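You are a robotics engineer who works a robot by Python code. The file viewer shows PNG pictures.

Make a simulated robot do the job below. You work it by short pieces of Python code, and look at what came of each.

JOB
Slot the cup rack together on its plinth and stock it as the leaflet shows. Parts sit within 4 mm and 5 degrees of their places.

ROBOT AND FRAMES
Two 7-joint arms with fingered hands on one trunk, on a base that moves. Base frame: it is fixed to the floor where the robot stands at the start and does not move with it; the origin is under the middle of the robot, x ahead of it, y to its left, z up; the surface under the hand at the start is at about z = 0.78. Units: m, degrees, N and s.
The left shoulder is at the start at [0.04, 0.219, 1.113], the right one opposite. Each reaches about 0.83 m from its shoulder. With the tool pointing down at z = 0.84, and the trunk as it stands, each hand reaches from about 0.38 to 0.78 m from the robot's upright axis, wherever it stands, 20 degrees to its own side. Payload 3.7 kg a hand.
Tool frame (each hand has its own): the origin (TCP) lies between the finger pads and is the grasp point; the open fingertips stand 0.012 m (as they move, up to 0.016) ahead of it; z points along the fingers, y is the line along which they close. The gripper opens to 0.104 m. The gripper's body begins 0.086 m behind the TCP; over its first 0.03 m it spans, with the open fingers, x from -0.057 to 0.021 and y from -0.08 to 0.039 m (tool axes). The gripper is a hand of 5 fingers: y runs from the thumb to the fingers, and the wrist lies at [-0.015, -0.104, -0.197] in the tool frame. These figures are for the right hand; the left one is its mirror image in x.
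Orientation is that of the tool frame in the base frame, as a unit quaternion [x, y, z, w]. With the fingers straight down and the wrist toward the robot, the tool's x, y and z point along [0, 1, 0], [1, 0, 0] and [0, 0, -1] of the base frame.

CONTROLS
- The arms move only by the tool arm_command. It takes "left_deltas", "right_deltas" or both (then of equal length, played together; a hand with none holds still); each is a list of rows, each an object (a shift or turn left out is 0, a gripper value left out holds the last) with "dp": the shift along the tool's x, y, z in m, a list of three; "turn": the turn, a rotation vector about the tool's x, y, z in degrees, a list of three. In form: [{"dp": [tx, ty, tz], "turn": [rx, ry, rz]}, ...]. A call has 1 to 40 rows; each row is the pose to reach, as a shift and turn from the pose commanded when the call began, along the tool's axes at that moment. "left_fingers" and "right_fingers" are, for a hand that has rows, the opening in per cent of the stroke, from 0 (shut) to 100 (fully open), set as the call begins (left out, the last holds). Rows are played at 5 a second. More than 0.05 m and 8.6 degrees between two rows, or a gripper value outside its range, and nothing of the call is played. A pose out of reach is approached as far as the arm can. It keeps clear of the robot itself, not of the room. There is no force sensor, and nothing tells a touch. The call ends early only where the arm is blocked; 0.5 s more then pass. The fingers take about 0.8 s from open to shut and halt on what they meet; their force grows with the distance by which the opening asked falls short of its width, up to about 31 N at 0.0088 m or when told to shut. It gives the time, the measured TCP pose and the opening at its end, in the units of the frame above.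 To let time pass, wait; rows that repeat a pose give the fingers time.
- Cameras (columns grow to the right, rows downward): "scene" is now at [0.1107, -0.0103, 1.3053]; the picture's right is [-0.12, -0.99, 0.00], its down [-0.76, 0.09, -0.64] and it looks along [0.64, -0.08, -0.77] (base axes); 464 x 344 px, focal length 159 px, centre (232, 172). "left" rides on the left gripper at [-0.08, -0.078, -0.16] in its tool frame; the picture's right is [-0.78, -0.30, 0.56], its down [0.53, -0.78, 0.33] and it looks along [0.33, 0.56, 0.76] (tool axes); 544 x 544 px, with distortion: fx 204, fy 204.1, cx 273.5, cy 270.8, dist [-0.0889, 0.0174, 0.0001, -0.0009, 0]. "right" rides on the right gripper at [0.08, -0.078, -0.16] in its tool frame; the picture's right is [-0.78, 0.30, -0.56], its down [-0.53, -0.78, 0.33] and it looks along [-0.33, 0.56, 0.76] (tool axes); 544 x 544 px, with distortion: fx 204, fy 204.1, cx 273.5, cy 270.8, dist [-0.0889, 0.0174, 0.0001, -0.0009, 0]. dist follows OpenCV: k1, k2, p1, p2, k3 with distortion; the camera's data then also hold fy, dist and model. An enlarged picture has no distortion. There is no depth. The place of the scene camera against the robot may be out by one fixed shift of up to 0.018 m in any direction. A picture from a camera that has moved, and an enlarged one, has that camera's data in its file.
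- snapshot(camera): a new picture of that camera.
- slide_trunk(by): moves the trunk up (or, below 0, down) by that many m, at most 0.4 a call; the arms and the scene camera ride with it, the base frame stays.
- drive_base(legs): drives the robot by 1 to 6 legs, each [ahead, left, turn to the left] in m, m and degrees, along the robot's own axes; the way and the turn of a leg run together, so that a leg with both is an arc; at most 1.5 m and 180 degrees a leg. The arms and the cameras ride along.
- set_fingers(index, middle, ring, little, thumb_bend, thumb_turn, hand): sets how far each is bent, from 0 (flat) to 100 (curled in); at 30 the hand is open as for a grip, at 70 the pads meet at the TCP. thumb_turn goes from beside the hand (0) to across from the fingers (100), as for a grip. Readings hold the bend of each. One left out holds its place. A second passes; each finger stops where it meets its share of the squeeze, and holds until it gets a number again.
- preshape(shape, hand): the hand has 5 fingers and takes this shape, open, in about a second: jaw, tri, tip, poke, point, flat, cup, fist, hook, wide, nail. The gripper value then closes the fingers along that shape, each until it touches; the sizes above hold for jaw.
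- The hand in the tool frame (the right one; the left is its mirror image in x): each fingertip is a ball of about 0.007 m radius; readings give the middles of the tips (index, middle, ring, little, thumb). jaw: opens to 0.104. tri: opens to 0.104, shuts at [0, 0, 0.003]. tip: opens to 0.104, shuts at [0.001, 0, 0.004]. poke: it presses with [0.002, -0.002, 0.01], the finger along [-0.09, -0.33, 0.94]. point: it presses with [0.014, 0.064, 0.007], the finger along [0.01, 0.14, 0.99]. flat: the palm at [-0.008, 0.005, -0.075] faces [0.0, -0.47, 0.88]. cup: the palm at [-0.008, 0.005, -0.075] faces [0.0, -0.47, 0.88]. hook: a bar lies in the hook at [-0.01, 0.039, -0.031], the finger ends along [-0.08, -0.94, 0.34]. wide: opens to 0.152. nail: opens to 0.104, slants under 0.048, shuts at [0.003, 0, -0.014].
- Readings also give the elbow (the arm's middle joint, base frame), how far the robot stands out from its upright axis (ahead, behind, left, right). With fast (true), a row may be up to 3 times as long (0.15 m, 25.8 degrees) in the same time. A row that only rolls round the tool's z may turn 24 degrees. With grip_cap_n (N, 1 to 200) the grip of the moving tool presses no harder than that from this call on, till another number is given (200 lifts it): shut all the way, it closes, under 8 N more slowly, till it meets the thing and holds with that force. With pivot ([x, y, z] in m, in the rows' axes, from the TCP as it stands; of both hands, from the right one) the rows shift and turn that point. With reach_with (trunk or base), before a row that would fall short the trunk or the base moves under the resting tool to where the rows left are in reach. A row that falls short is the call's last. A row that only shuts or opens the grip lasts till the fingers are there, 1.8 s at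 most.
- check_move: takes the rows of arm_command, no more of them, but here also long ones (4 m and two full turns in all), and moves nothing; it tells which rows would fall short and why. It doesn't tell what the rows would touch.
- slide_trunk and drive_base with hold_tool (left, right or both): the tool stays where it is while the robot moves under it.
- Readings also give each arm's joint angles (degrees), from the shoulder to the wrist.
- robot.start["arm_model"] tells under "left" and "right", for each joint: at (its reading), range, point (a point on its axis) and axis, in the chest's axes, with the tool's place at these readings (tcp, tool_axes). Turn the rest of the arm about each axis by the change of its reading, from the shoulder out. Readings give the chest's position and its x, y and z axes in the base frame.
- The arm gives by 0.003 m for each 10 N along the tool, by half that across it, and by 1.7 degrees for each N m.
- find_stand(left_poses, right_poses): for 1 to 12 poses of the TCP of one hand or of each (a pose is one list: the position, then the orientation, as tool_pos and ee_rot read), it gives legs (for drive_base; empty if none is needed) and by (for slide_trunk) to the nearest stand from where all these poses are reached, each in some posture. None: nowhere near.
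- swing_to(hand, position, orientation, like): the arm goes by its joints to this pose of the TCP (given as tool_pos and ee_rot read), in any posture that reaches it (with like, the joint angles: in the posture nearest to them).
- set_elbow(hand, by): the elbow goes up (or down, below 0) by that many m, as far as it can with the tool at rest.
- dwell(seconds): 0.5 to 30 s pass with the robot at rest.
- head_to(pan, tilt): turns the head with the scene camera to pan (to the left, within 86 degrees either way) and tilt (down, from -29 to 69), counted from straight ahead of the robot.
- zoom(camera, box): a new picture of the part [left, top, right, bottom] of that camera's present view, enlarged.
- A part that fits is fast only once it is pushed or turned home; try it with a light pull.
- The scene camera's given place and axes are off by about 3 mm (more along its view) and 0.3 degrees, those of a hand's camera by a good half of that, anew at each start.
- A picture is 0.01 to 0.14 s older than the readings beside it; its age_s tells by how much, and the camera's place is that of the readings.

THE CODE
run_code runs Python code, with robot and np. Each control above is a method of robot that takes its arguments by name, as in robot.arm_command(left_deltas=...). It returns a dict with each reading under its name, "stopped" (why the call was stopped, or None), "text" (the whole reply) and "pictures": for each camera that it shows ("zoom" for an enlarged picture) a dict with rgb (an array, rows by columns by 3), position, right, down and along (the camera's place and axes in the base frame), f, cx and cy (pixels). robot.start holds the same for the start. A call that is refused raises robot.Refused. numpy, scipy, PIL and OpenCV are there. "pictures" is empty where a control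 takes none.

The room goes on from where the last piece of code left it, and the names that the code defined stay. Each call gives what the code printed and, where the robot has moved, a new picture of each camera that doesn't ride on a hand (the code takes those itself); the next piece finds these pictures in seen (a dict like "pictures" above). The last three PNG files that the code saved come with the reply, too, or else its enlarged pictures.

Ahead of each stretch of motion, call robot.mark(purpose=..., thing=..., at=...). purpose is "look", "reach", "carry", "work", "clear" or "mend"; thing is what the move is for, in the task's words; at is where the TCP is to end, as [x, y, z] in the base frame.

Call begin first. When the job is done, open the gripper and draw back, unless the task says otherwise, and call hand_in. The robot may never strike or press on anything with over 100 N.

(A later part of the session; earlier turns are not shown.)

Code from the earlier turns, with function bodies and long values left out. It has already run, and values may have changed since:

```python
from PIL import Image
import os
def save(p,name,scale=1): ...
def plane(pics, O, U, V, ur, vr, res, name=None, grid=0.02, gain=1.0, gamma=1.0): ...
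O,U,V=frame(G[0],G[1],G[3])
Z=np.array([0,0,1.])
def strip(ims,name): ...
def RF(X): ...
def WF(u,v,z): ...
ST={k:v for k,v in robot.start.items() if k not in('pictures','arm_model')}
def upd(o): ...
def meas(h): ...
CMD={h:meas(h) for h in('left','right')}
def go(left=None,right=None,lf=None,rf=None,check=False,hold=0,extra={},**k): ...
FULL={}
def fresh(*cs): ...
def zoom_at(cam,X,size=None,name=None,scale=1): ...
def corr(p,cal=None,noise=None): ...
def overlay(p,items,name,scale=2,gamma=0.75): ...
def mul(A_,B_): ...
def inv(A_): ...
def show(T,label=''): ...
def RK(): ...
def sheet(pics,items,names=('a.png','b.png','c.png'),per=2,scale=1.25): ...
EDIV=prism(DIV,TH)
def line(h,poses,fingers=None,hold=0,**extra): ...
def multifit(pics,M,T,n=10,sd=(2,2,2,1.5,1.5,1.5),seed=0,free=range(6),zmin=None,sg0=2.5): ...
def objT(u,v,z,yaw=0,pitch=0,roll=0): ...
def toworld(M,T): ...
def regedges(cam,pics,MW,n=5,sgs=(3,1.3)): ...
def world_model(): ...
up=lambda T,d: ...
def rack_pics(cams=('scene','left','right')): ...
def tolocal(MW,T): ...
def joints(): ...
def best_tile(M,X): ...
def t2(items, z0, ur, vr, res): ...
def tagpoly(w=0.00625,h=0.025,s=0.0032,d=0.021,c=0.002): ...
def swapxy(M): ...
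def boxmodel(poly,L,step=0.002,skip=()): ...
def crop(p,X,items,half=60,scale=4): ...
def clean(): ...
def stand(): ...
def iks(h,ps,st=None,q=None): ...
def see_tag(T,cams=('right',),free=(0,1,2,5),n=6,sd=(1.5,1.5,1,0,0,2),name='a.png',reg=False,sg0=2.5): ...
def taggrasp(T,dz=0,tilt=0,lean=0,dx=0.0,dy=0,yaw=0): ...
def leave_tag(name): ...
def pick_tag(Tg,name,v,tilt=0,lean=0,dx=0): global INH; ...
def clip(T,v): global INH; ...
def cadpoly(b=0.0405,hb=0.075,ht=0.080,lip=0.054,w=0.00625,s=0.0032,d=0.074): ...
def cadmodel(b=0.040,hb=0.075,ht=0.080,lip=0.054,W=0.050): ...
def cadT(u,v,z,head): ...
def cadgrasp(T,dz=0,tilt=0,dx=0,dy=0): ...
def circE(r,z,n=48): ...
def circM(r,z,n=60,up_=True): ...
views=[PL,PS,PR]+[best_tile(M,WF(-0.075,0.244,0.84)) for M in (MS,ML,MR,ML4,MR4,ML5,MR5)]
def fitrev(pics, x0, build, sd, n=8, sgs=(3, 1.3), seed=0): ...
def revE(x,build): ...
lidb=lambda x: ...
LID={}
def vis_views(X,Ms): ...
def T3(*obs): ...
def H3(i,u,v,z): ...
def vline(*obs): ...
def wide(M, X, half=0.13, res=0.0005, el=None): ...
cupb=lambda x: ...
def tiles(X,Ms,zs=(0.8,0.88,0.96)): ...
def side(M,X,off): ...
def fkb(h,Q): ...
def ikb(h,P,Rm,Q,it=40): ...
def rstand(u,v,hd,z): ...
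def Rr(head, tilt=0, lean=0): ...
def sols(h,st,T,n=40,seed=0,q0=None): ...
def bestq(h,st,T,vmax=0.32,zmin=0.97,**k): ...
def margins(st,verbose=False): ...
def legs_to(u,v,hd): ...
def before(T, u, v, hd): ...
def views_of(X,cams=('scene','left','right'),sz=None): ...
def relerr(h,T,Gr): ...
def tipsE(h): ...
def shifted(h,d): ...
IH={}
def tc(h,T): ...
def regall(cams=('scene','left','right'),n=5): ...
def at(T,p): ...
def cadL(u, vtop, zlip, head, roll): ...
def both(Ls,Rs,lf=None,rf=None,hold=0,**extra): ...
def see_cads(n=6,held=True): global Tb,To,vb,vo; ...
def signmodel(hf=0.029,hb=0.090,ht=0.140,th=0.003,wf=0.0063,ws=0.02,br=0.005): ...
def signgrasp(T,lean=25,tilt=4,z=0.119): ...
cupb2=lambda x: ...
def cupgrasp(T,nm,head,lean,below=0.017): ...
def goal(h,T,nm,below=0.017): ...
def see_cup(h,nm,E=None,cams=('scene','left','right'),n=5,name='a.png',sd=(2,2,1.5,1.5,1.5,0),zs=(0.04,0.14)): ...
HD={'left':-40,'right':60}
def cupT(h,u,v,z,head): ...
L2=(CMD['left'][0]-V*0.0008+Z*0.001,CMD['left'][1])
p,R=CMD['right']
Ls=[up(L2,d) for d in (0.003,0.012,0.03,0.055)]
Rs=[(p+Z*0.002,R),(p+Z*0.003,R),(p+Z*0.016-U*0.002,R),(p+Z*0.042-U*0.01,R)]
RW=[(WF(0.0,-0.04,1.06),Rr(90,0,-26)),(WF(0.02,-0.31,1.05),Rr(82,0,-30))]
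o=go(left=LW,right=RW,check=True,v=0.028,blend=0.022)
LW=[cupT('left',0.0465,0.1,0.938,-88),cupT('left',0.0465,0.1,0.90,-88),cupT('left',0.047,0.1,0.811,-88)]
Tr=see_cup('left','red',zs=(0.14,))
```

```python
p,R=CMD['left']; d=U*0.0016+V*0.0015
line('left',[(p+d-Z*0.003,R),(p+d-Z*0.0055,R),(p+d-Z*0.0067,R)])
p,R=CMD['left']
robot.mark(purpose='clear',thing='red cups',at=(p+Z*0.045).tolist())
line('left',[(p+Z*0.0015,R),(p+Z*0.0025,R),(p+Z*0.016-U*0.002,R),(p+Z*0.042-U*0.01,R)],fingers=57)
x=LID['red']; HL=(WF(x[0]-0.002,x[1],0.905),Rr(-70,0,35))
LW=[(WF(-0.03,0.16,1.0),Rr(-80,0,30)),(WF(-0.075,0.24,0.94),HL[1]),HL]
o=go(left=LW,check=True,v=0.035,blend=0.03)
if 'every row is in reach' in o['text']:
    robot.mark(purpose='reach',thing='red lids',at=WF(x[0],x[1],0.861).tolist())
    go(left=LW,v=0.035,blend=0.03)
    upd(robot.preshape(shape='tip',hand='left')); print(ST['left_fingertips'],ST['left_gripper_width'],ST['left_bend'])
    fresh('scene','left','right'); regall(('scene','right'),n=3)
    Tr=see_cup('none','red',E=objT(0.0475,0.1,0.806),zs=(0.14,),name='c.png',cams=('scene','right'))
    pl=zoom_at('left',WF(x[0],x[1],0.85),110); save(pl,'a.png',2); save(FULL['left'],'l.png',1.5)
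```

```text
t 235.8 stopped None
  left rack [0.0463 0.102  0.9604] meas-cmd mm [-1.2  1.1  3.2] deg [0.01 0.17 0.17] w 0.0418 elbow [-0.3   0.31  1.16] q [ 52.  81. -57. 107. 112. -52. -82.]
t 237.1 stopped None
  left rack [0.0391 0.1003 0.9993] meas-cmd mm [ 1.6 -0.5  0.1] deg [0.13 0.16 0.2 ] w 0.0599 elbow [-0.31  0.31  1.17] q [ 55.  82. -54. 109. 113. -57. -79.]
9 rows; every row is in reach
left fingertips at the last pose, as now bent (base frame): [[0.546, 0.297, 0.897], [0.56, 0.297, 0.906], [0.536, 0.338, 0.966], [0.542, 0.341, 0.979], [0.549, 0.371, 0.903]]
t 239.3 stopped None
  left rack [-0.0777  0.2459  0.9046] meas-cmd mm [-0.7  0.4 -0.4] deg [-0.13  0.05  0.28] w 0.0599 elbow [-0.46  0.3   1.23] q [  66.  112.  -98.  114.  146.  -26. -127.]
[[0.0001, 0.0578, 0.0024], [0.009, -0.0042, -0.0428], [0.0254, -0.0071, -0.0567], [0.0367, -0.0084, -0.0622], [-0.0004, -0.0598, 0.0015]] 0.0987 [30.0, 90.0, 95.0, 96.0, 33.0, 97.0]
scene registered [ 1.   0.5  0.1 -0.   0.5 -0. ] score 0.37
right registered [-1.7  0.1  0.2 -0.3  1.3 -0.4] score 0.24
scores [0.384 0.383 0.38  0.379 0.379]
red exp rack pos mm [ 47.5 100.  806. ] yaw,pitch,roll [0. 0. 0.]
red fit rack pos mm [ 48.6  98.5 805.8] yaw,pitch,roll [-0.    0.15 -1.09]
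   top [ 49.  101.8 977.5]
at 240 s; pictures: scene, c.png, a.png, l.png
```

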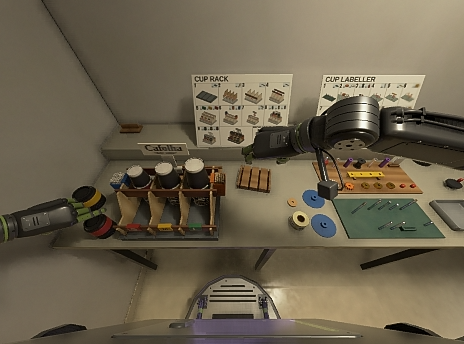

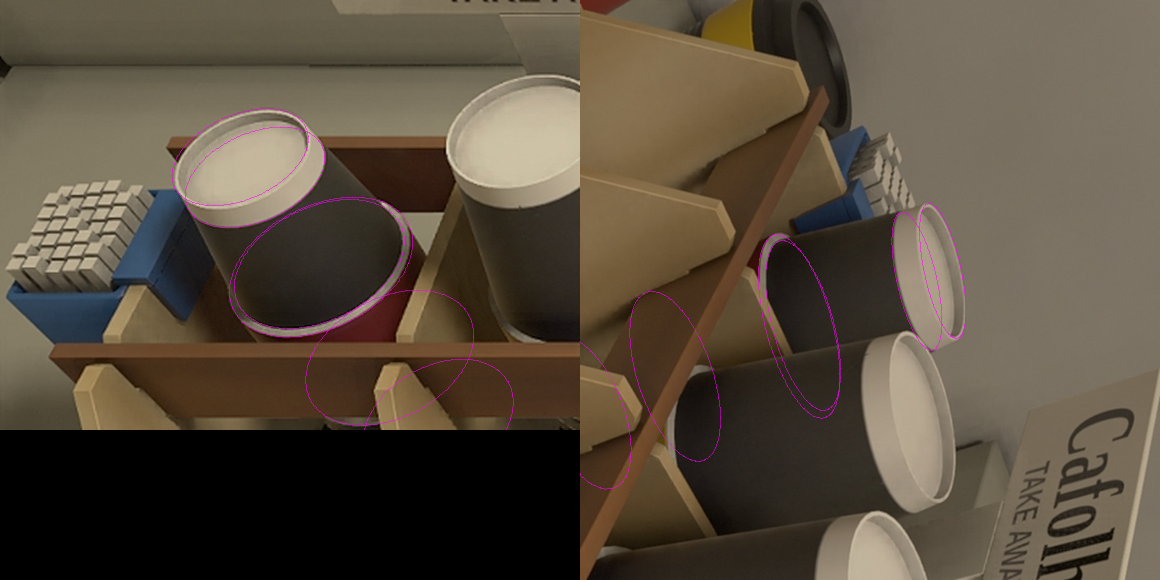

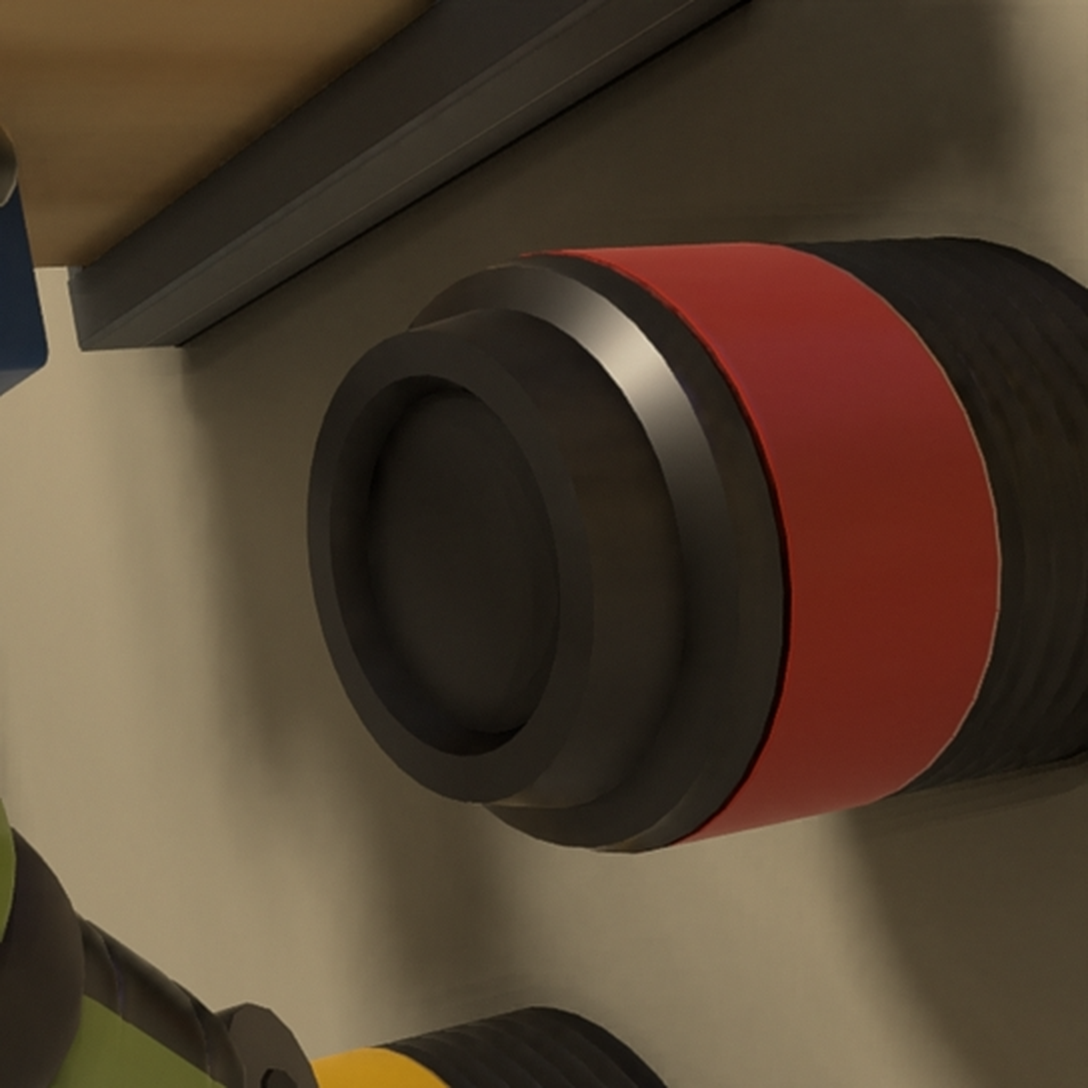

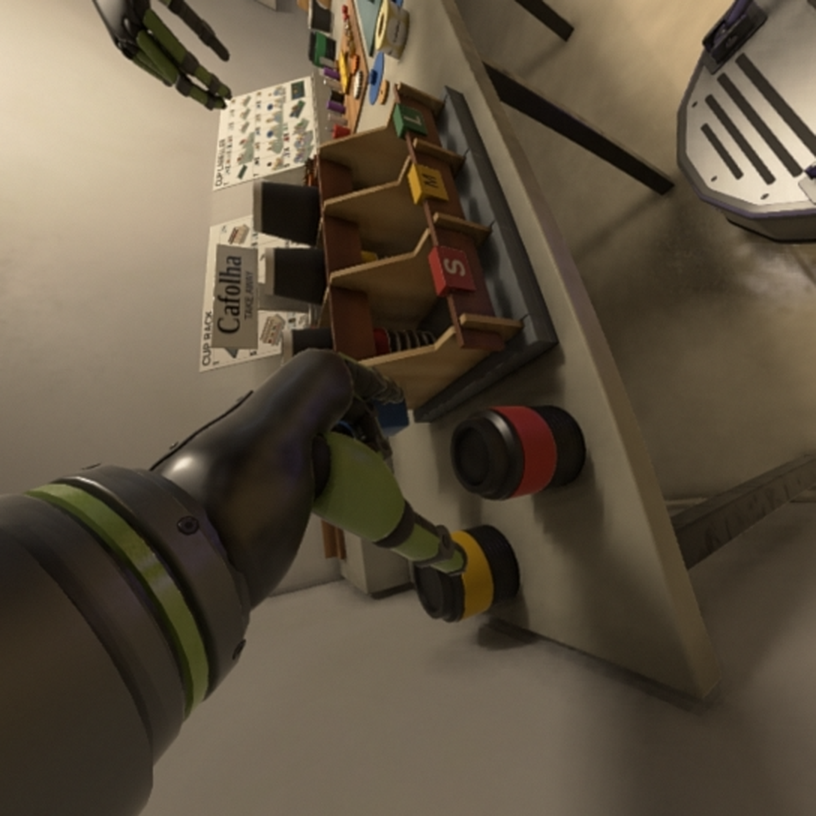

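```python
x=LID['red']
lidb2=lambda x:[(x[2]-0.0046,x[3],True),(x[2],x[3],True),(x[4],x[5],False),(x[6],x[7],False),(x[8],x[9],False),(x[8],x[10],False),(x[8]-0.0006,0.780,False)]
ps=zoom_at('scene',WF(x[0],x[1],0.84),45)
T0=objT(x[0],x[1],0.78)
def lidmodel(x):
    cs=[(r,z-0.78,t) for r,z,t in lidb2(x)]; return np.concatenate([circM(r,z,60,t) for r,z,t in cs]),np.concatenate([circE(r,z) for r,z,t in cs])
x2=np.array([x[0],x[1],x[2],x[3],0.0272,0.8515,0.0335,0.8495,x[4],x[5],x[6]])
regedges('left',[pl]+[p for p in (zoom_at('left',X,100) for X in (WF(-0.08,0.15,0.85),WF(-0.08,0.05,0.85),WF(-0.08,-0.05,0.85))) if p],np.concatenate([world_model(),toworld(lidmodel(x2)[0],T0)]),n=4)
x2=fitrev([pl,ps,views[0],views[2],views[4]],x2,lidb2,[.0005,.0005,.0003,.0005,.0007,.001,.0005,.001,.0003,.0005,.0005],n=6,sgs=(2,1.2))
LID2={'red':x2}; MLID={}; ELID={}; MLID['red'],ELID['red']=lidmodel(x2); TLID={'red':objT(x2[0],x2[1],0.78)}
sheet([pl,ps],[(ELID['red'],TLID['red'],(255,0,255,110)),tipsE('left')],names=('a.png',),scale=1.6)
print(np.unique(np.round(EDIV.reshape(-1,3)[:,[0,2]],4),axis=0)+[0,0.7895])
```

```text
left registered [-1.6 -2.2 -1.2 -0.6  0.  -1.5] score 0.34
scores [0.429 0.428 0.407 0.407 0.406 0.406]
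best [-75.1 245.5  25.7 862.4  27.9 852.2  34.  844.4  34.4 844.8 814.5]
[[-0.106   0.7915]
 [-0.106   0.8625]
 [-0.104   0.7895]
 [-0.0992  0.8625]
 [-0.0972  0.8425]
 [-0.0972  0.8605]
 [-0.0908  0.8425]
 [-0.0908  0.8605]
 [-0.0888  0.8625]
 [-0.0602  0.8625]
 [-0.016   0.9325]
 [-0.0052  0.9325]
 [-0.0032  0.9125]
 [-0.0032  0.9305]
 [ 0.0032  0.9125]
 [ 0.0032  0.9305]
 [ 0.0052  0.9325]
 [ 0.0888  0.9325]
 [ 0.0908  0.9125]
 [ 0.0908  0.9305]
 [ 0.0972  0.9125]
 [ 0.0972  0.9305]
 [ 0.0992  0.9325]
 [ 0.104   0.7895]
 [ 0.106   0.7915]
 [ 0.106   0.9325]]
at 240 s; pictures: a.png
```

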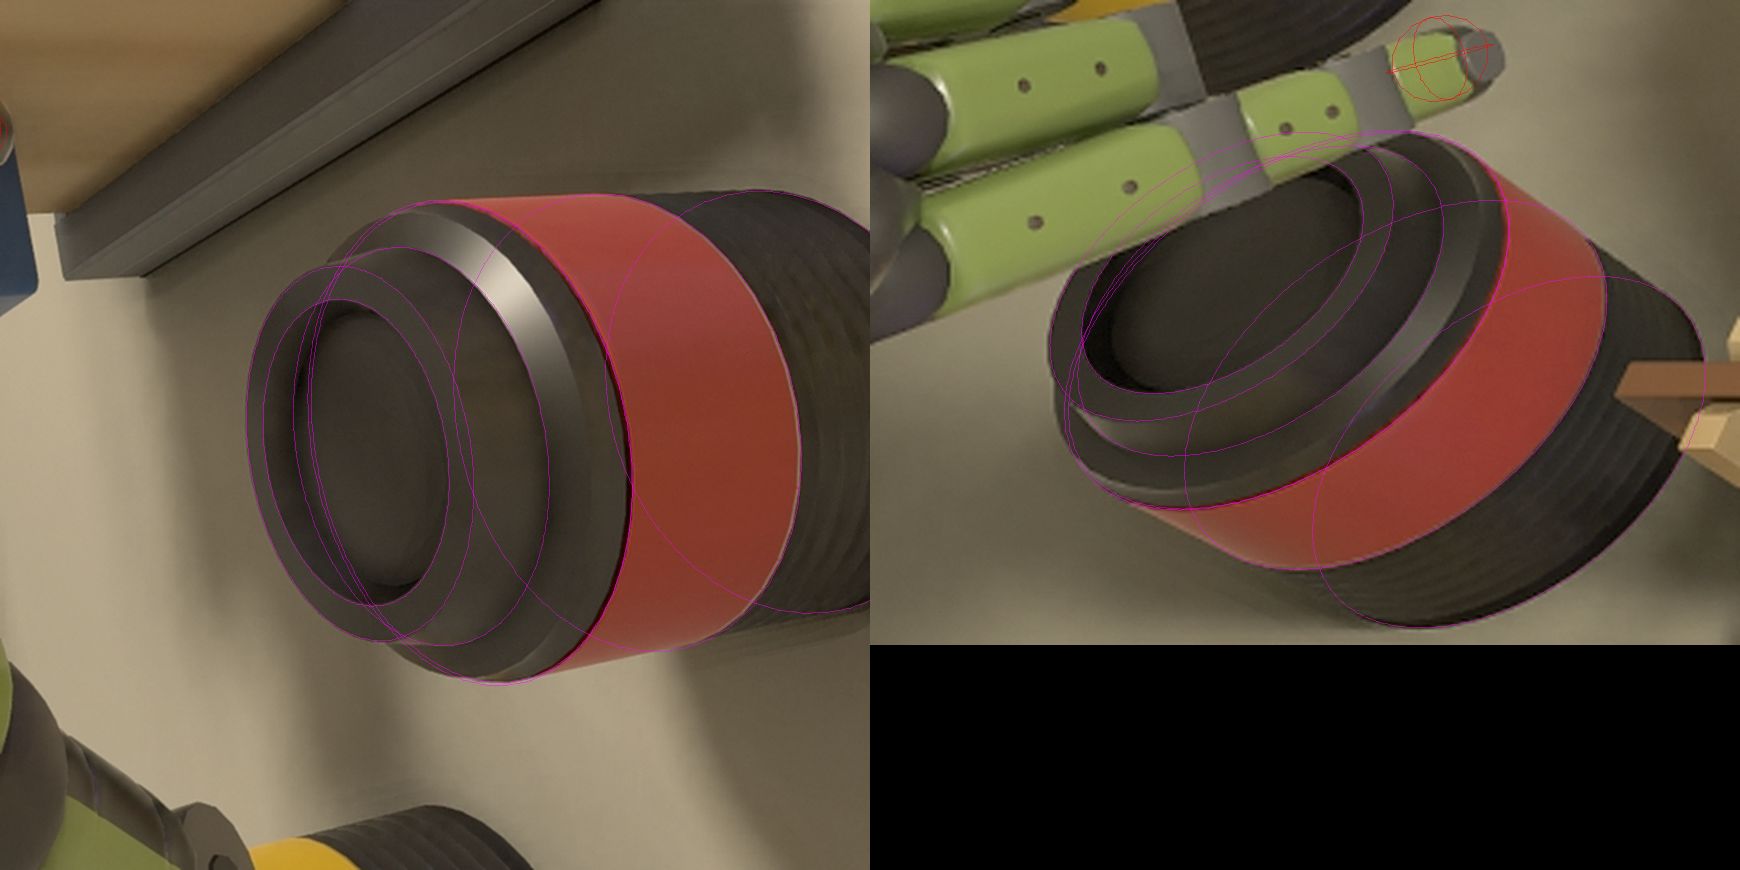

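```python
def lidgoal(h,T,delta,hz=0.078,use_meas=True):
    pc,Rc=CMD[h]; p=meas(h)[0] if use_meas else pc; f=Rc[:,2].copy(); f[2]=0; f/=np.linalg.norm(f)
    return (pc+(T[0]+Z*hz-delta*f-0.003*Rc[:,2]-p),Rc)
# fingertips against the picture: where the hand truly is
pw=zoom_at('left',meas('left')[0],170); sheet([pw,ps],[tipsE('left')],names=('b.png',),scale=1.3)
G1=lidgoal('left',TLID['red'],0.004); print(RF(G1[0]))
o=go(left=[up(G1,0.02),G1],check=True,v=0.015,blend=0.005)
if 'every row is in reach' in o['text']:
    go(left=[up(G1,0.02),G1],lf=70,v=0.015,blend=0.005)
    fresh('scene','left','right'); regall(('scene','right'),n=3)
    def see_lid(h,nm,E,free=(0,1,2),cams=('scene','left','right'),name='a.png',n=5,sd=(1.5,1.5,1.5,2,2,0),tips=True):
        ps=[p for p in (zoom_at(c,E[0]+Z*0.055,140 if c==h else (50 if c=='scene' else 70)) for c in cams) if p]
        T,_=multifit(ps,MLID[nm],E,n=n,sd=sd,free=free); show(E,nm+' exp'); show(T,nm+' fit'); print('   top',at(T,[0,0,0.0824]))
        sheet(ps,[(ELID[nm],T,(255,0,255,110))]+([tipsE(h)] if tips else []),names=(name,),per=3,scale=1.1 if len(ps)>2 else 1.5); return T
    T1=see_lid('left','red',TLID['red'],cams=('left','scene'))
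    print(ST['left_fingertips'])
```

```text
[-0.0798  0.2433  0.859 ]
5 rows; every row is in reach
left fingertips at the last pose, as now bent (base frame): [[0.55, 0.274, 0.857], [0.528, 0.335, 0.899], [0.534, 0.338, 0.919], [0.54, 0.339, 0.931], [0.543, 0.391, 0.857]]
t 242.3 stopped None
  left rack [-0.0797  0.2454  0.8598] meas-cmd mm [0.1 2.  0.8] deg [-0.06  0.19  0.06] w 0.0755 elbow [-0.45  0.3   1.2 ] q [  78.  109. -114.  110.  147.  -24. -134.]
scene registered [ 1.2  1.   0.1 -0.2  0.8  0.3] score 0.37
right registered [-2.   0.7  1.3 -1.2  0.8 -0.6] score 0.24
scores [0.408 0.408 0.408 0.408 0.408]
red exp rack pos mm [-75.1 245.5 780. ] yaw,pitch,roll [0. 0. 0.]
red fit rack pos mm [-75.  245.9 781. ] yaw,pitch,roll [0. 0. 0.]
   top [-75.  245.9 863.4]
[[0.0001, 0.0425, 0.0043], [0.009, -0.0029, -0.0473], [0.0257, -0.0059, -0.0548], [0.0369, -0.0077, -0.06], [0.0, -0.0445, 0.0028]]
at 242 s; pictures: scene, b.png, a.png
```

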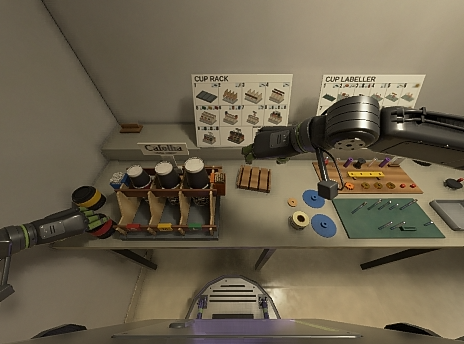

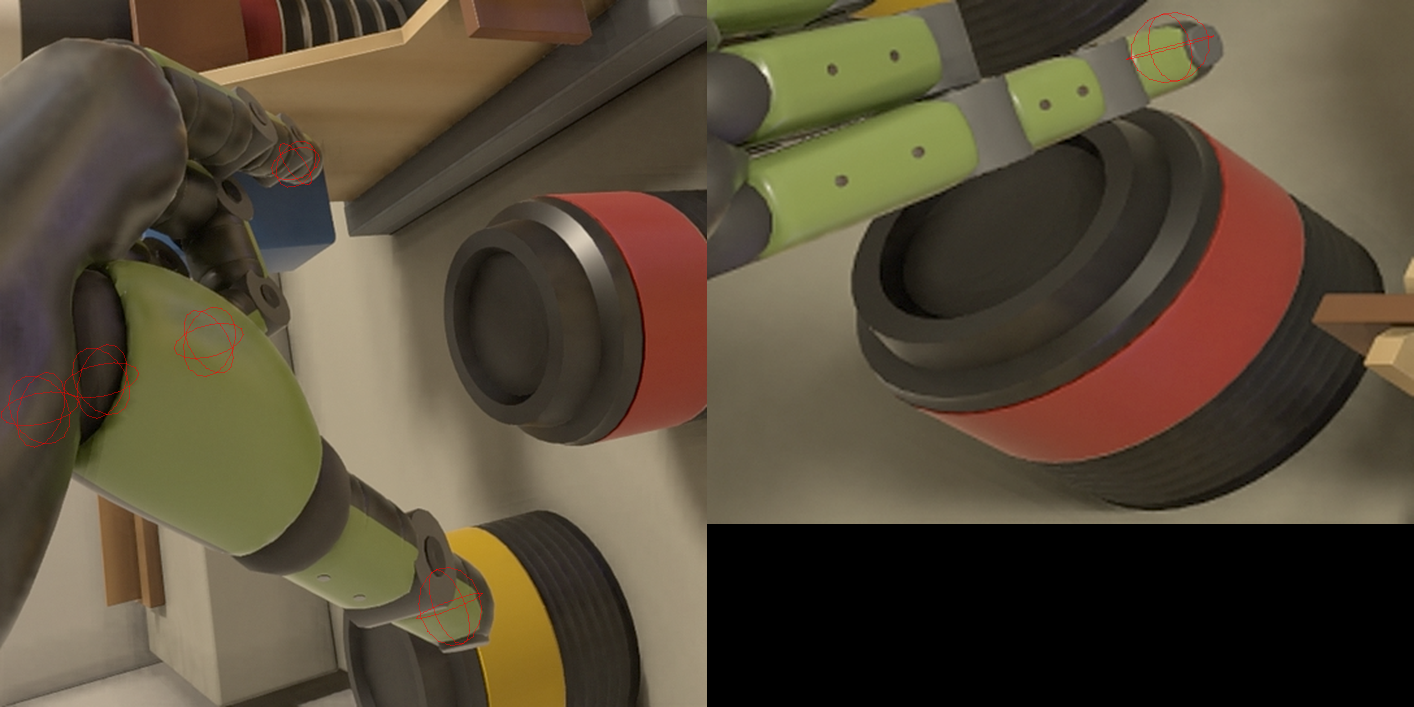

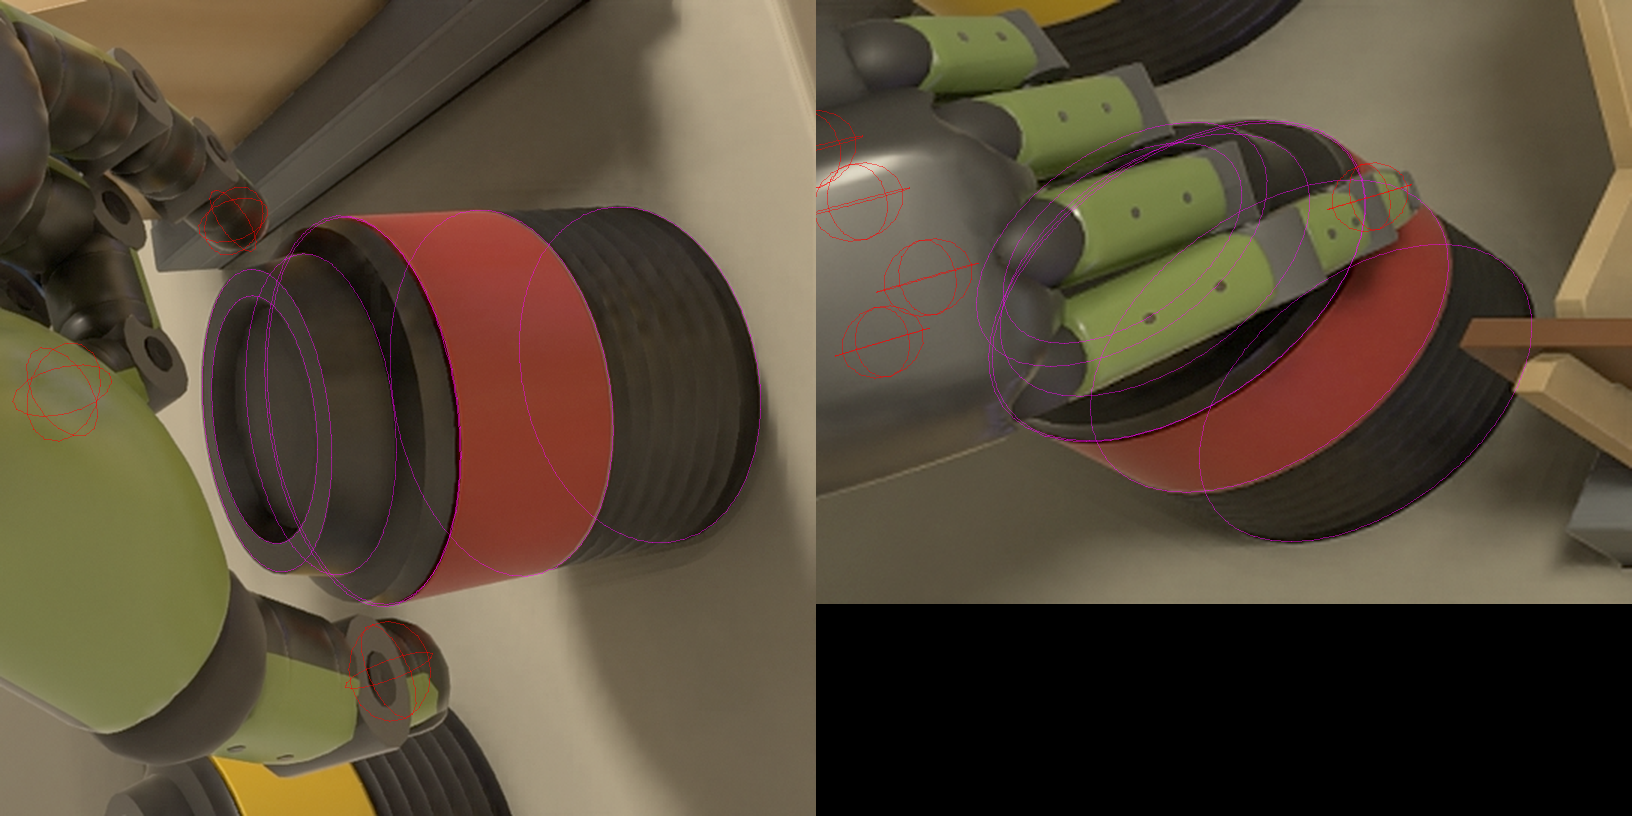

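```python
p,R=CMD['left']; G1=(p+Z*0.0015+R[:,1]*0.0015,R)
line('left',[G1],fingers=45); print(ST['left_fingertips'])
IH['left']=mul(inv(G1),TLID['red']); HD['left']=-70
robot.mark(purpose='carry',thing='red lids',at=cupT('left',-0.0465,0.1,0.806,-90)[0].tolist())
line('left',[up(G1,d) for d in (0.003,0.009,0.016)]); print(ST['left_fingertips'])
fresh('scene','left','right'); regall(('scene','right'),n=3)
T1=see_lid('left','red',mul(CMD['left'],IH['left']),cams=('left','scene'),free=(0,1,2,3,4),n=8,sd=(2,2,3,4,4,0))
```

```text
t 243.0 stopped None
  left rack [-0.0794  0.2433  0.8603] meas-cmd mm [-0.1  1.3 -0.2] deg [-0.06  0.19  0.06] w 0.0587 elbow [-0.45  0.3   1.2 ] q [  77.  109. -114.  111.  146.  -23. -133.]
[[-0.0002, 0.0355, 0.0047], [0.009, -0.0029, -0.0473], [0.0257, -0.0059, -0.0548], [0.0371, -0.008, -0.0614], [-0.0005, -0.0365, 0.0035]]
t 244.1 stopped None
  left rack [-0.0803  0.2427  0.8774] meas-cmd mm [-1.   0.7  0.9] deg [-0.1   0.19  0.17] w 0.0396 elbow [-0.46  0.3   1.21] q [  75.  111. -109.  113.  144.  -25. -129.]
[[-0.0003, 0.0268, 0.0033], [0.0088, -0.0042, -0.049], [0.0248, -0.0069, -0.0567], [0.0363, -0.0076, -0.0625], [-0.0001, -0.0277, 0.0029]]
scene registered [ 1.2  1.3  0.3 -0.2  1.   0.1] score 0.37
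right registered [-1.5  0.7  0.9 -0.7  0.7 -0.6] score 0.24
scores [0.367 0.195 0.141 0.137 0.137 0.132 0.132 0.132]
red exp rack pos mm [-75.1 245.5 796. ] yaw,pitch,roll [ 0.  0. -0.]
red fit rack pos mm [-71.8 247.  780.5] yaw,pitch,roll [-0.01  0.27 -0.42]
   top [-71.4 247.6 862.9]
at 244 s; pictures: scene, a.png
```

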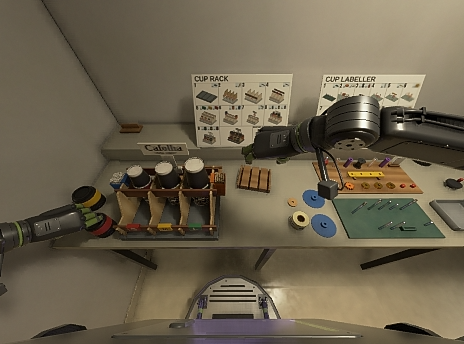

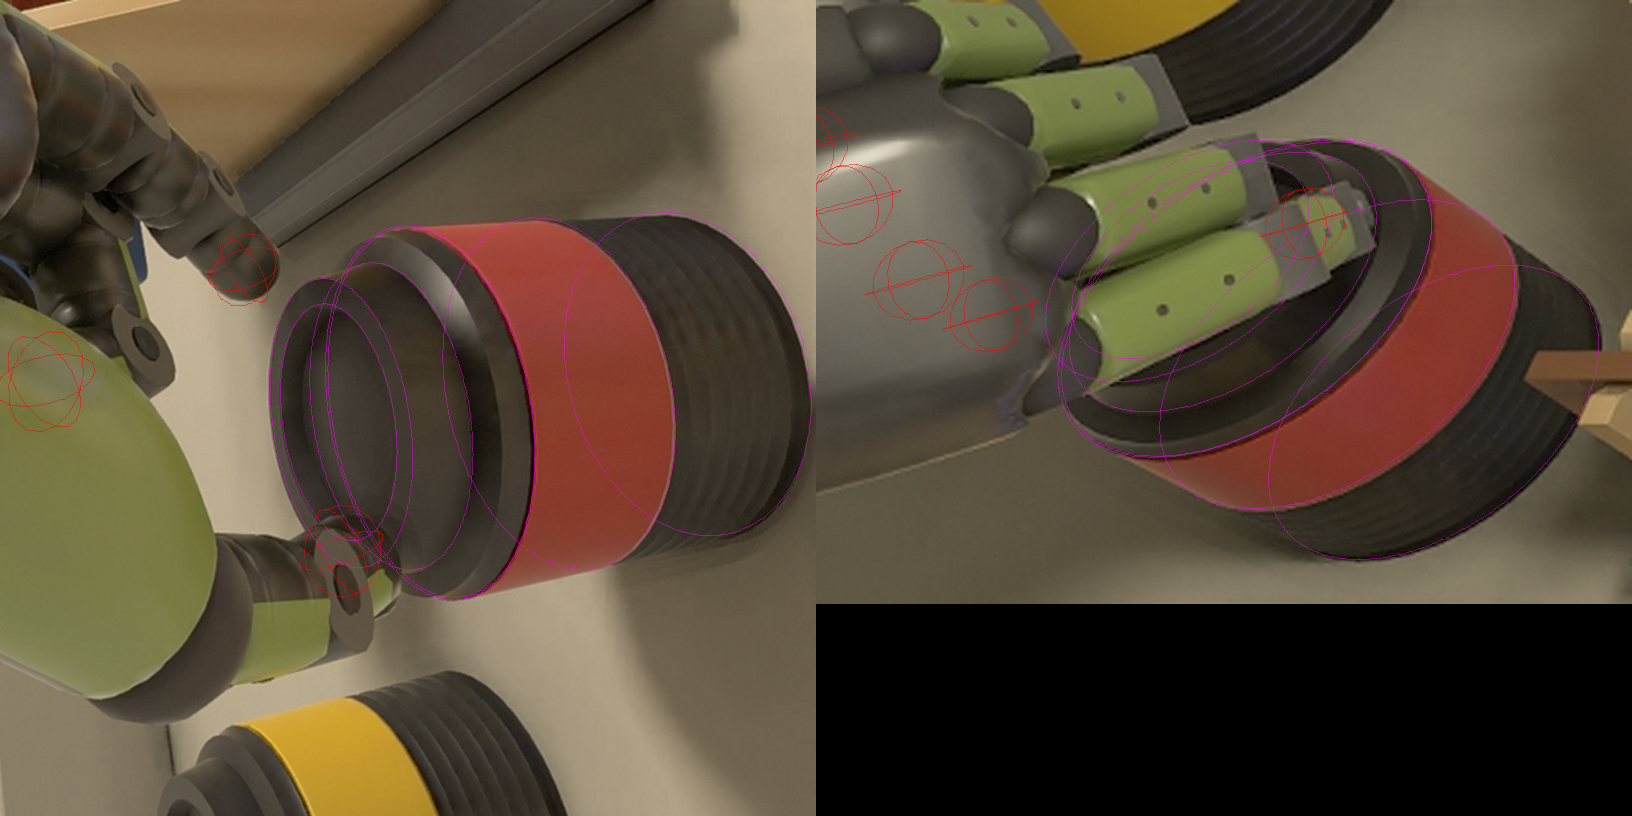

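```python
TLID['red']=(np.array([*T1[0][:2],0.78]),RK())
Tpw=(np.array([0,0,0.]),np.eye(3))
def toolpic(p,h):
    # the same picture with the camera given in the tool frame (nominal mount)
    s=-1 if h=='left' else 1
    r=np.array([-0.78,0.30*s,-0.56*s]); d=np.array([-0.53*s,-0.78,0.33]); a=np.array([-0.33*s,0.56,0.76])
    if h=='left': r=np.array([-0.78,-0.30,0.56]); d=np.array([0.53,-0.78,0.33])
    return r,d,a
Tm=meas('left'); pn=zoom_at('left',Tm[0]+Tm[1]@[0,0.04,-0.02],90); pt=zoom_at('left',Tm[0]+Tm[1]@[0,-0.04,-0.02],130)
def yz(p,T,x,name,yr=(-0.08,0.08),zr=(-0.08,0.02)):
    plane([corr(p)],T[0]+T[1][:,0]*x,T[1][:,1],T[1][:,2],yr,zr,0.00012,name,grid=0.01,gamma=0.7); return Image.open(name).copy()
Tw=(WF(-0.0777,0.2459,0.9046),HL[1])
a=yz(pw,Tw,-0.006,'t.png',yr=(0.01,0.08)); b=yz(pn,Tm,-0.006,'t.png',yr=(0.0,0.07)); c=yz(pt,Tm,-0.007,'t.png',yr=(-0.07,-0.01))
strip([a,b,c],'a.png'); os.remove('t.png'); print(ST['left_bend'],ST['left_fingertips'])
```

```text
[54.0, 94.0, 96.0, 97.0, 55.0, 100.0] [[-0.0003, 0.0268, 0.0033], [0.0088, -0.0042, -0.049], [0.0248, -0.0069, -0.0567], [0.0363, -0.0076, -0.0625], [-0.0001, -0.0277, 0.0029]]
at 244 s; pictures: a.png
```

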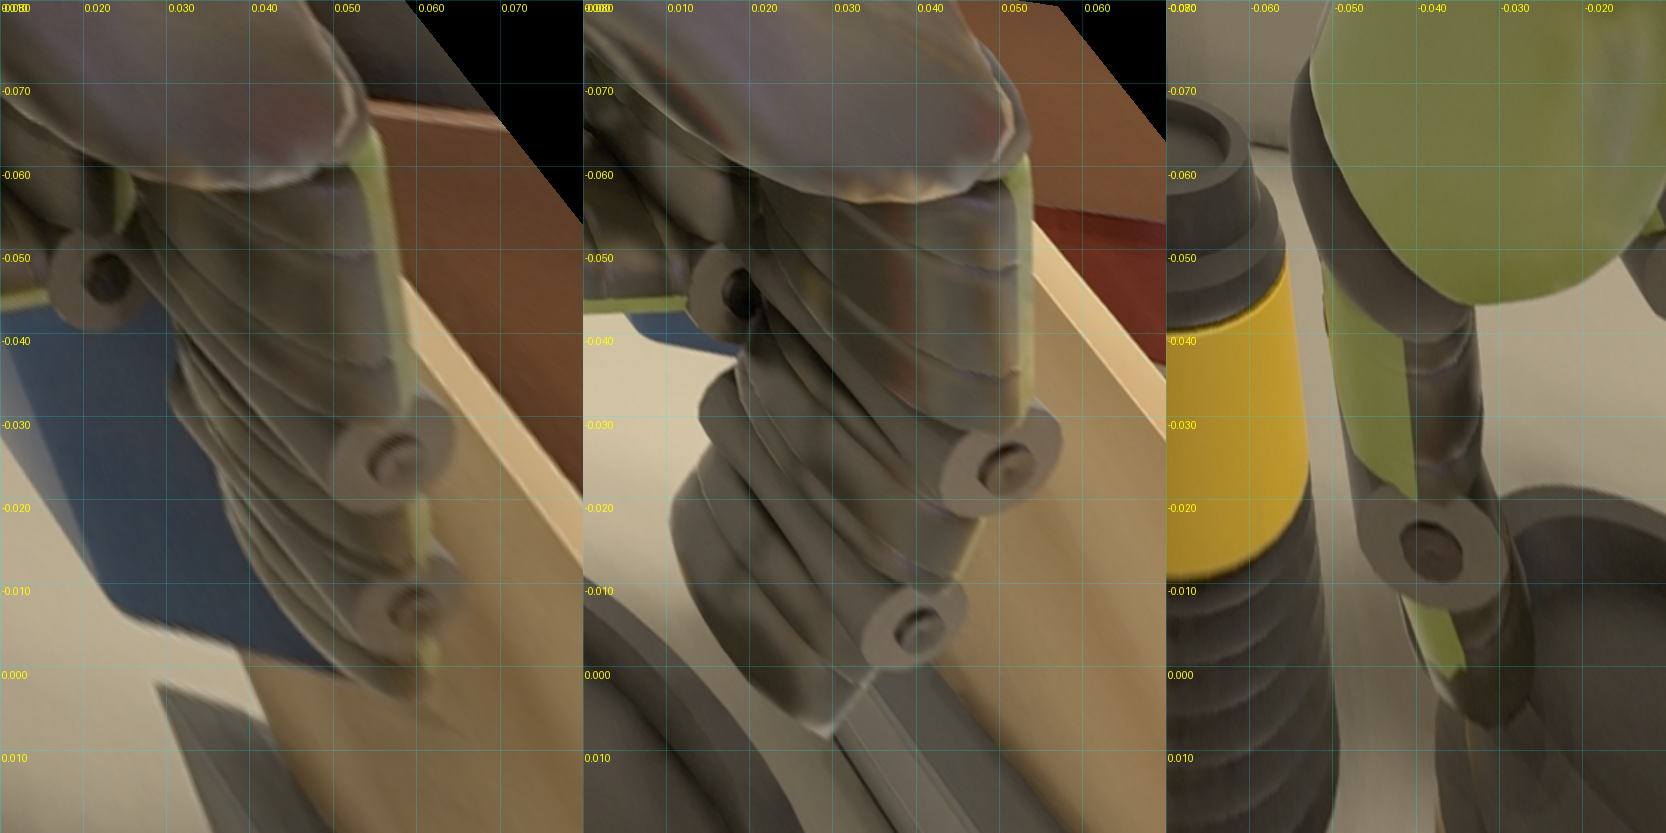

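```python
def bodygoal(h,T,R,yc,hz=0.064,off=None):
    off=(CMD[h][0]-meas(h)[0]) if off is None else off
    return (T[0]+Z*hz-R@np.array([0,yc,0.0033])+off,R)
RB=Rr(-40,0,15); G1=bodygoal('left',TLID['red'],RB,0.0115); print(RF(G1[0]))
LW=[(G1[0]+Z*0.036,Rr(-50,0,22)),up(G1,0.024),G1]
o=go(left=LW,check=True,v=0.012,wmax=7,blend=0.004)
st=stand()
for v_ in (0.1,0.0):
    for z in (0.806,0.87): print(v_,z,[np.round(a,2) for a in bestq('left',st,bodygoal('left',objT(-0.0465,v_,z),RB,0.0115),n=24,zmin=0.95)])
if 'every row is in reach' in o['text']:
    robot.mark(purpose='mend',thing='red lids',at=G1[0].tolist())
    go(left=LW,lf=100,v=0.012,wmax=7,blend=0.004)
    fresh('scene','left','right'); regall(('scene','right'),n=3)
    T1=see_lid('left','red',TLID['red'],cams=('left','scene'))
    print(ST['left_fingertips'],ST['left_bend']); D=mul(inv(meas('left')),(T1[0]+Z*0.064,T1[1])); print('centre in tool mm',np.round(D[0]*1000,1))
```

```text
[-0.0801  0.253   0.8462]
9 rows; every row is in reach
left fingertips at the last pose, as now bent (base frame): [[0.565, 0.317, 0.842], [0.543, 0.343, 0.894], [0.552, 0.352, 0.908], [0.559, 0.358, 0.916], [0.532, 0.367, 0.843]]
0.1 0.806 [array([-18.24,  38.93,  19.39, 132.68,  51.31, -76.19, -29.2 ]), array([-0.42,  0.2 ,  0.95]), np.float64(11.32)]
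0.1 0.87 [array([ -8.91,  40.62,  24.1 , 137.14,  57.54, -89.8 , -24.48]), array([-0.38,  0.21,  0.95]), np.float64(6.86)]
0.0 0.806 [array([ -5.82,  46.47, -10.41, 140.36,  33.68, -75.7 ,  -2.25]), array([-0.37,  0.23,  0.97]), np.float64(3.64)]
Traceback (most recent call last):
  File "code149", line 9, in <module>
    for z in (0.806,0.87): print(v_,z,[np.round(a,2) for a in bestq('left',st,bodygoal('left',objT(-0.0465,v_,z),RB,0.0115),n=24,zmin=0.95)])
                                       ~~~~~~~~^^^^^
TypeError: unsupported operand type(s) for *: 'NoneType' and 'float'
at 244 s; pictures: scene
```

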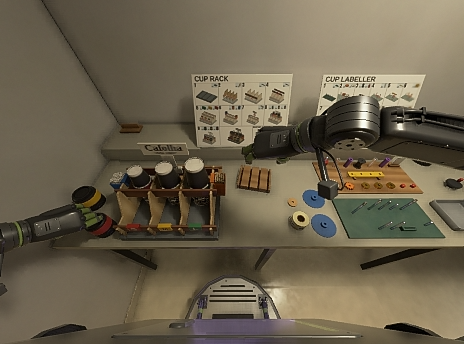

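```python
robot.mark(purpose='mend',thing='red lids',at=G1[0].tolist())
go(left=LW,lf=100,v=0.012,wmax=7,blend=0.004)
fresh('scene','left','right'); regall(('scene','right'),n=3)
T1=see_lid('left','red',TLID['red'],cams=('left','scene'))
print(ST['left_fingertips'],ST['left_bend']); D=mul(inv(meas('left')),(T1[0]+Z*0.064,T1[1])); print('centre in tool mm',np.round(D[0]*1000,1))
for s_ in [(-0.46,-0.225,0,1.18),(-0.48,-0.225,0,1.18),(-0.47,-0.27,0,1.18)]:
    st=rstand(*s_); print(s_,[round(bestq('left',st,bodygoal('left',objT(u,v_,z),RB,0.0115),n=24,zmin=0.95)[2]) for u,v_ in ((-0.0465,0.1),(-0.0465,0),(-0.07,0.05),(0.036,0.348)) for z in (0.806,0.90)])
```

```text
t 246.5 stopped None
  left rack [-0.079   0.2528  0.8468] meas-cmd mm [ 1.1 -0.2  0.6] deg [-0.19  0.07  0.1 ] w 0.0931 elbow [-0.4   0.31  1.24] q [ 38. 105. -80. 112. 126. -11. -72.]
scene registered [ 0.7  0.4  0.3  0.2  0.5 -0.1] score 0.37
right registered [-1.3  1.6  0.2 -1.2  0.1  0.4] score 0.22
scores [0.42 0.42 0.42 0.42 0.42]
red exp rack pos mm [-71.8 247.  780. ] yaw,pitch,roll [0. 0. 0.]
red fit rack pos mm [-72.3 246.6 780. ] yaw,pitch,roll [0. 0. 0.]
   top [-72.3 246.6 862.4]
[[0.0007, 0.0576, 0.0024], [0.0088, -0.0036, -0.047], [0.0252, -0.0069, -0.0549], [0.0365, -0.008, -0.0622], [0.0, -0.0583, 0.0023]] [30.0, 93.0, 95.0, 96.0, 34.0, 97.0]
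centre in tool mm [-1.1  9.1  2.6]
(-0.46, -0.225, 0, 1.18) [20, 16, 13, 8, 12, 7, 60, 53]
(-0.48, -0.225, 0, 1.18) [24, 20, 17, 12, 15, 11, 56, 53]
(-0.47, -0.27, 0, 1.18) [27, 23, 17, 13, 17, 13, 42, 48]
at 258 s; pictures: scene, a.png
```

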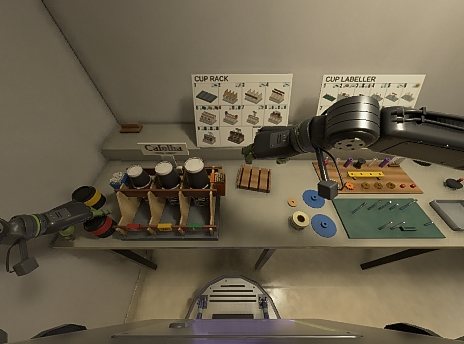

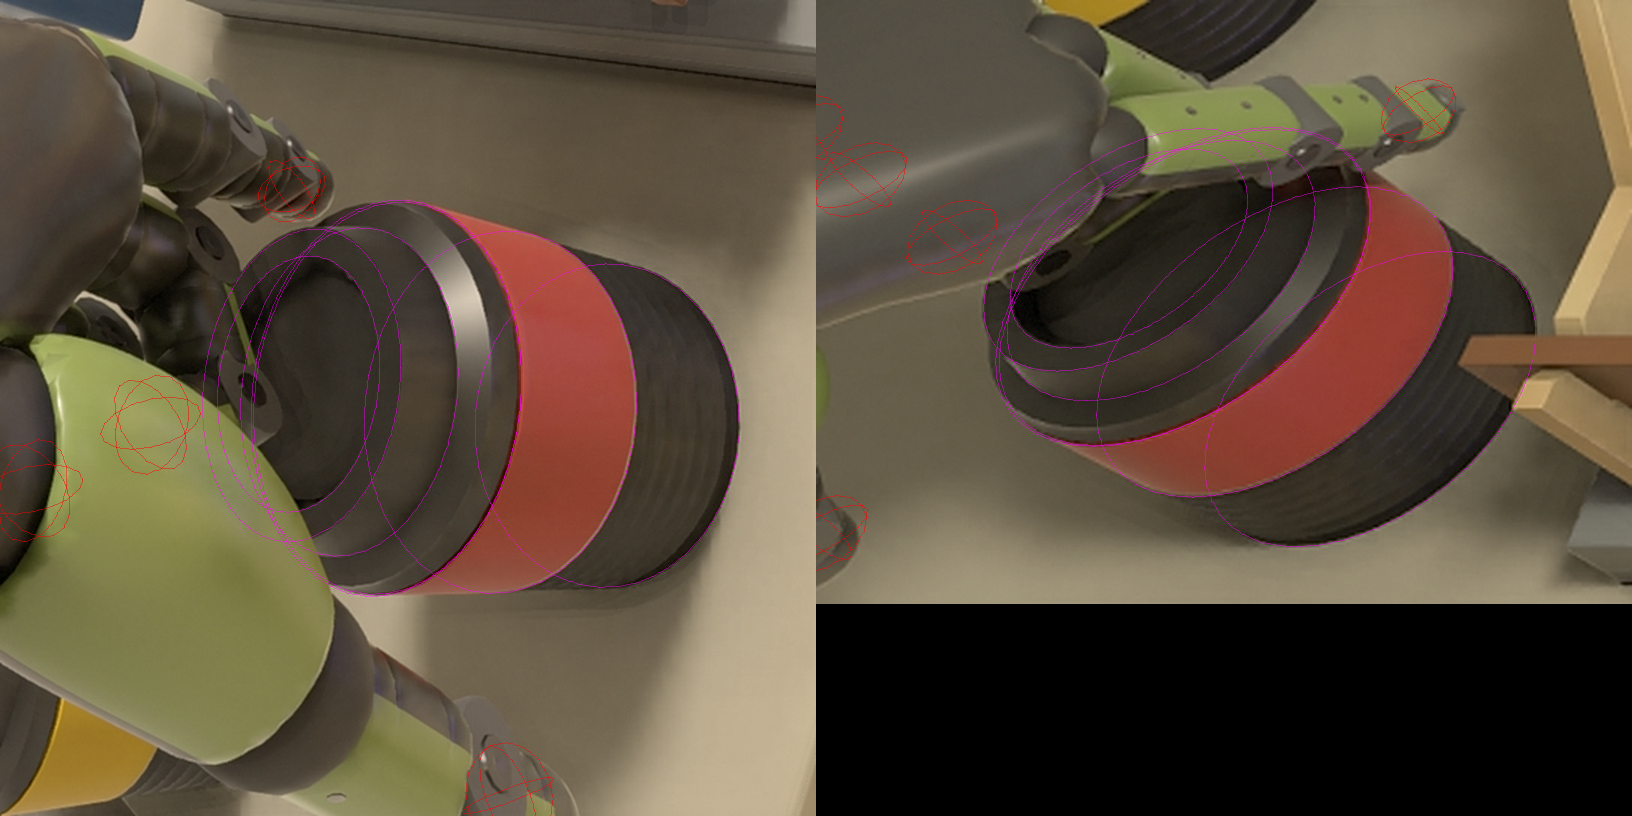

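```python
Tm=meas('left'); pn=zoom_at('left',Tm[0]+Tm[1]@[0,0.01,-0.025],110)
a=yz(pn,Tm,0.0015,'t.png',yr=(-0.03,0.05),zr=(-0.06,0.01)); os.remove('t.png')
ps=zoom_at('right',TLID['red'][0]+Z*0.085,45); pz=zoom_at('scene',TLID['red'][0]+Z*0.085,30)
strip([a,overlay(ps,[],None,1.1),overlay(pz,[],None,1.2)],'a.png')
o=robot.snapshot(camera='left'); print(o.get('t'),o['text'][:400])
```

```text
None taken
at 262 s; pictures: a.png
```

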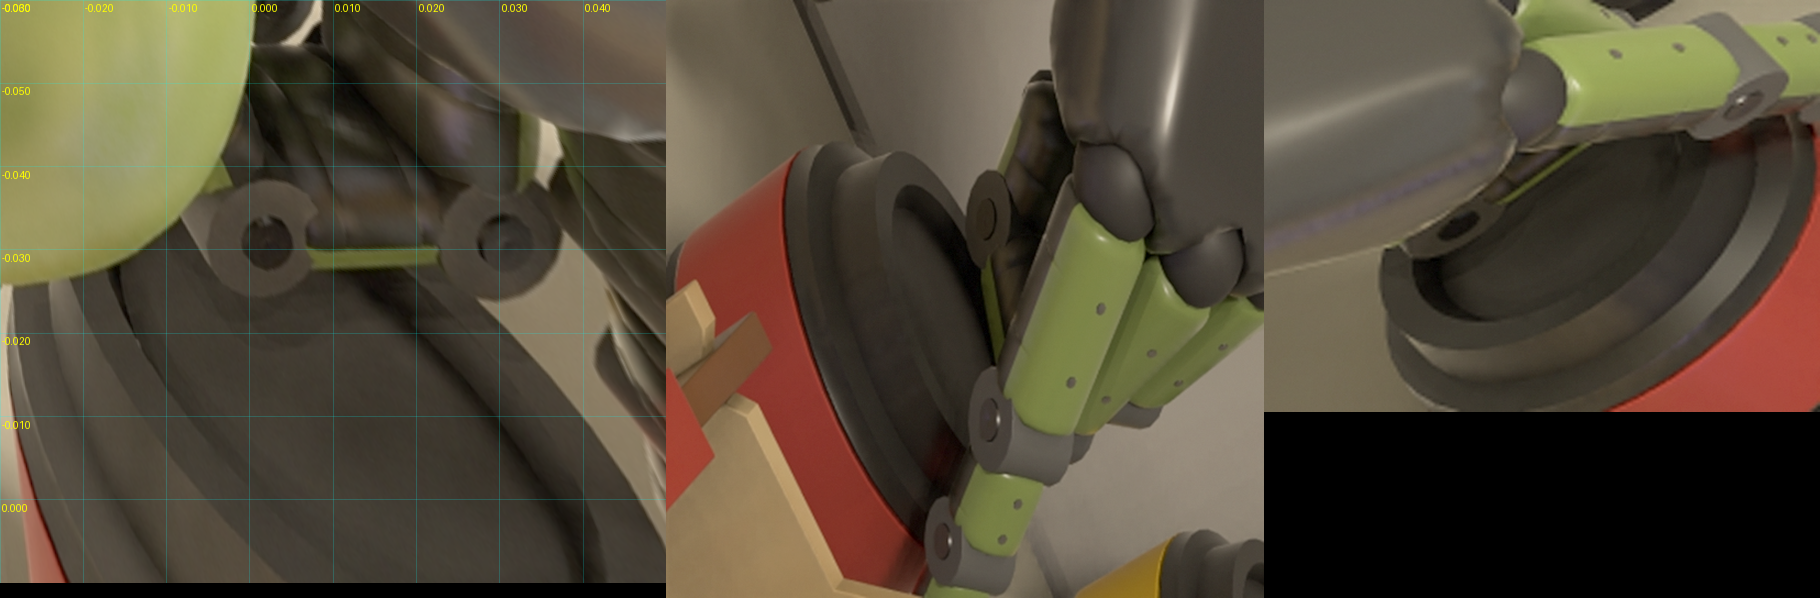

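```python
o=upd(robot.set_fingers(index=39,thumb_bend=55.5,hand='left')); print(ST['left_fingertips'],ST['left_bend'],ST['left_shape'],ST['left_gripper_width'])
G1=CMD['left']; IH['left']=mul(inv(G1),(T1[0],RK())); HD['left']=-40
robot.mark(purpose='carry',thing='red lids',at=cupT('left',-0.0465,0.1,0.806,-40)[0].tolist())
line('left',[up(G1,d) for d in (0.003,0.01,0.02)]); print(ST['left_fingertips'],ST['left_bend'])
fresh('scene','left','right'); regall(('scene',),n=2)
T1=see_lid('left','red',mul(CMD['left'],IH['left']),cams=('left','scene'),free=(0,1,2,3,4),n=5,sd=(2,2,3,3,3,0))
```

```text
[[-0.0064, 0.0509, 0.0041], [0.0088, -0.0036, -0.047], [0.0252, -0.0069, -0.0549], [0.0365, -0.008, -0.0622], [-0.0046, -0.0295, 0.0031]] [36.0, 93.0, 95.0, 96.0, 50.0, 99.0] fingers 0.0657
t 266.4 stopped None
  left rack [-0.0803  0.2541  0.8667] meas-cmd mm [-0.1  1.1  0.5] deg [-0.09  0.1   0.23] w 0.0627 elbow [-0.41  0.3   1.25] q [ 37. 107. -77. 114. 125. -13. -70.]
[[-0.0062, 0.0463, 0.0044], [0.0088, -0.0036, -0.047], [0.0252, -0.0069, -0.0549], [0.0365, -0.008, -0.0622], [-0.0027, -0.0312, 0.0037]] [40.0, 93.0, 95.0, 96.0, 47.0, 100.0]
scene registered [ 1.1  0.8  0.8 -0.2  0.8 -0.1] score 0.37
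scores [0.306 0.306 0.306 0.306 0.253]
red exp rack pos mm [-72.3 246.6 800. ] yaw,pitch,roll [-0.  0. -0.]
red fit rack pos mm [-75.2 247.9 799.4] yaw,pitch,roll [-0.02  1.24 -1.93]
   top [-73.5 250.7 881.7]
at 266 s; pictures: scene, a.png
```

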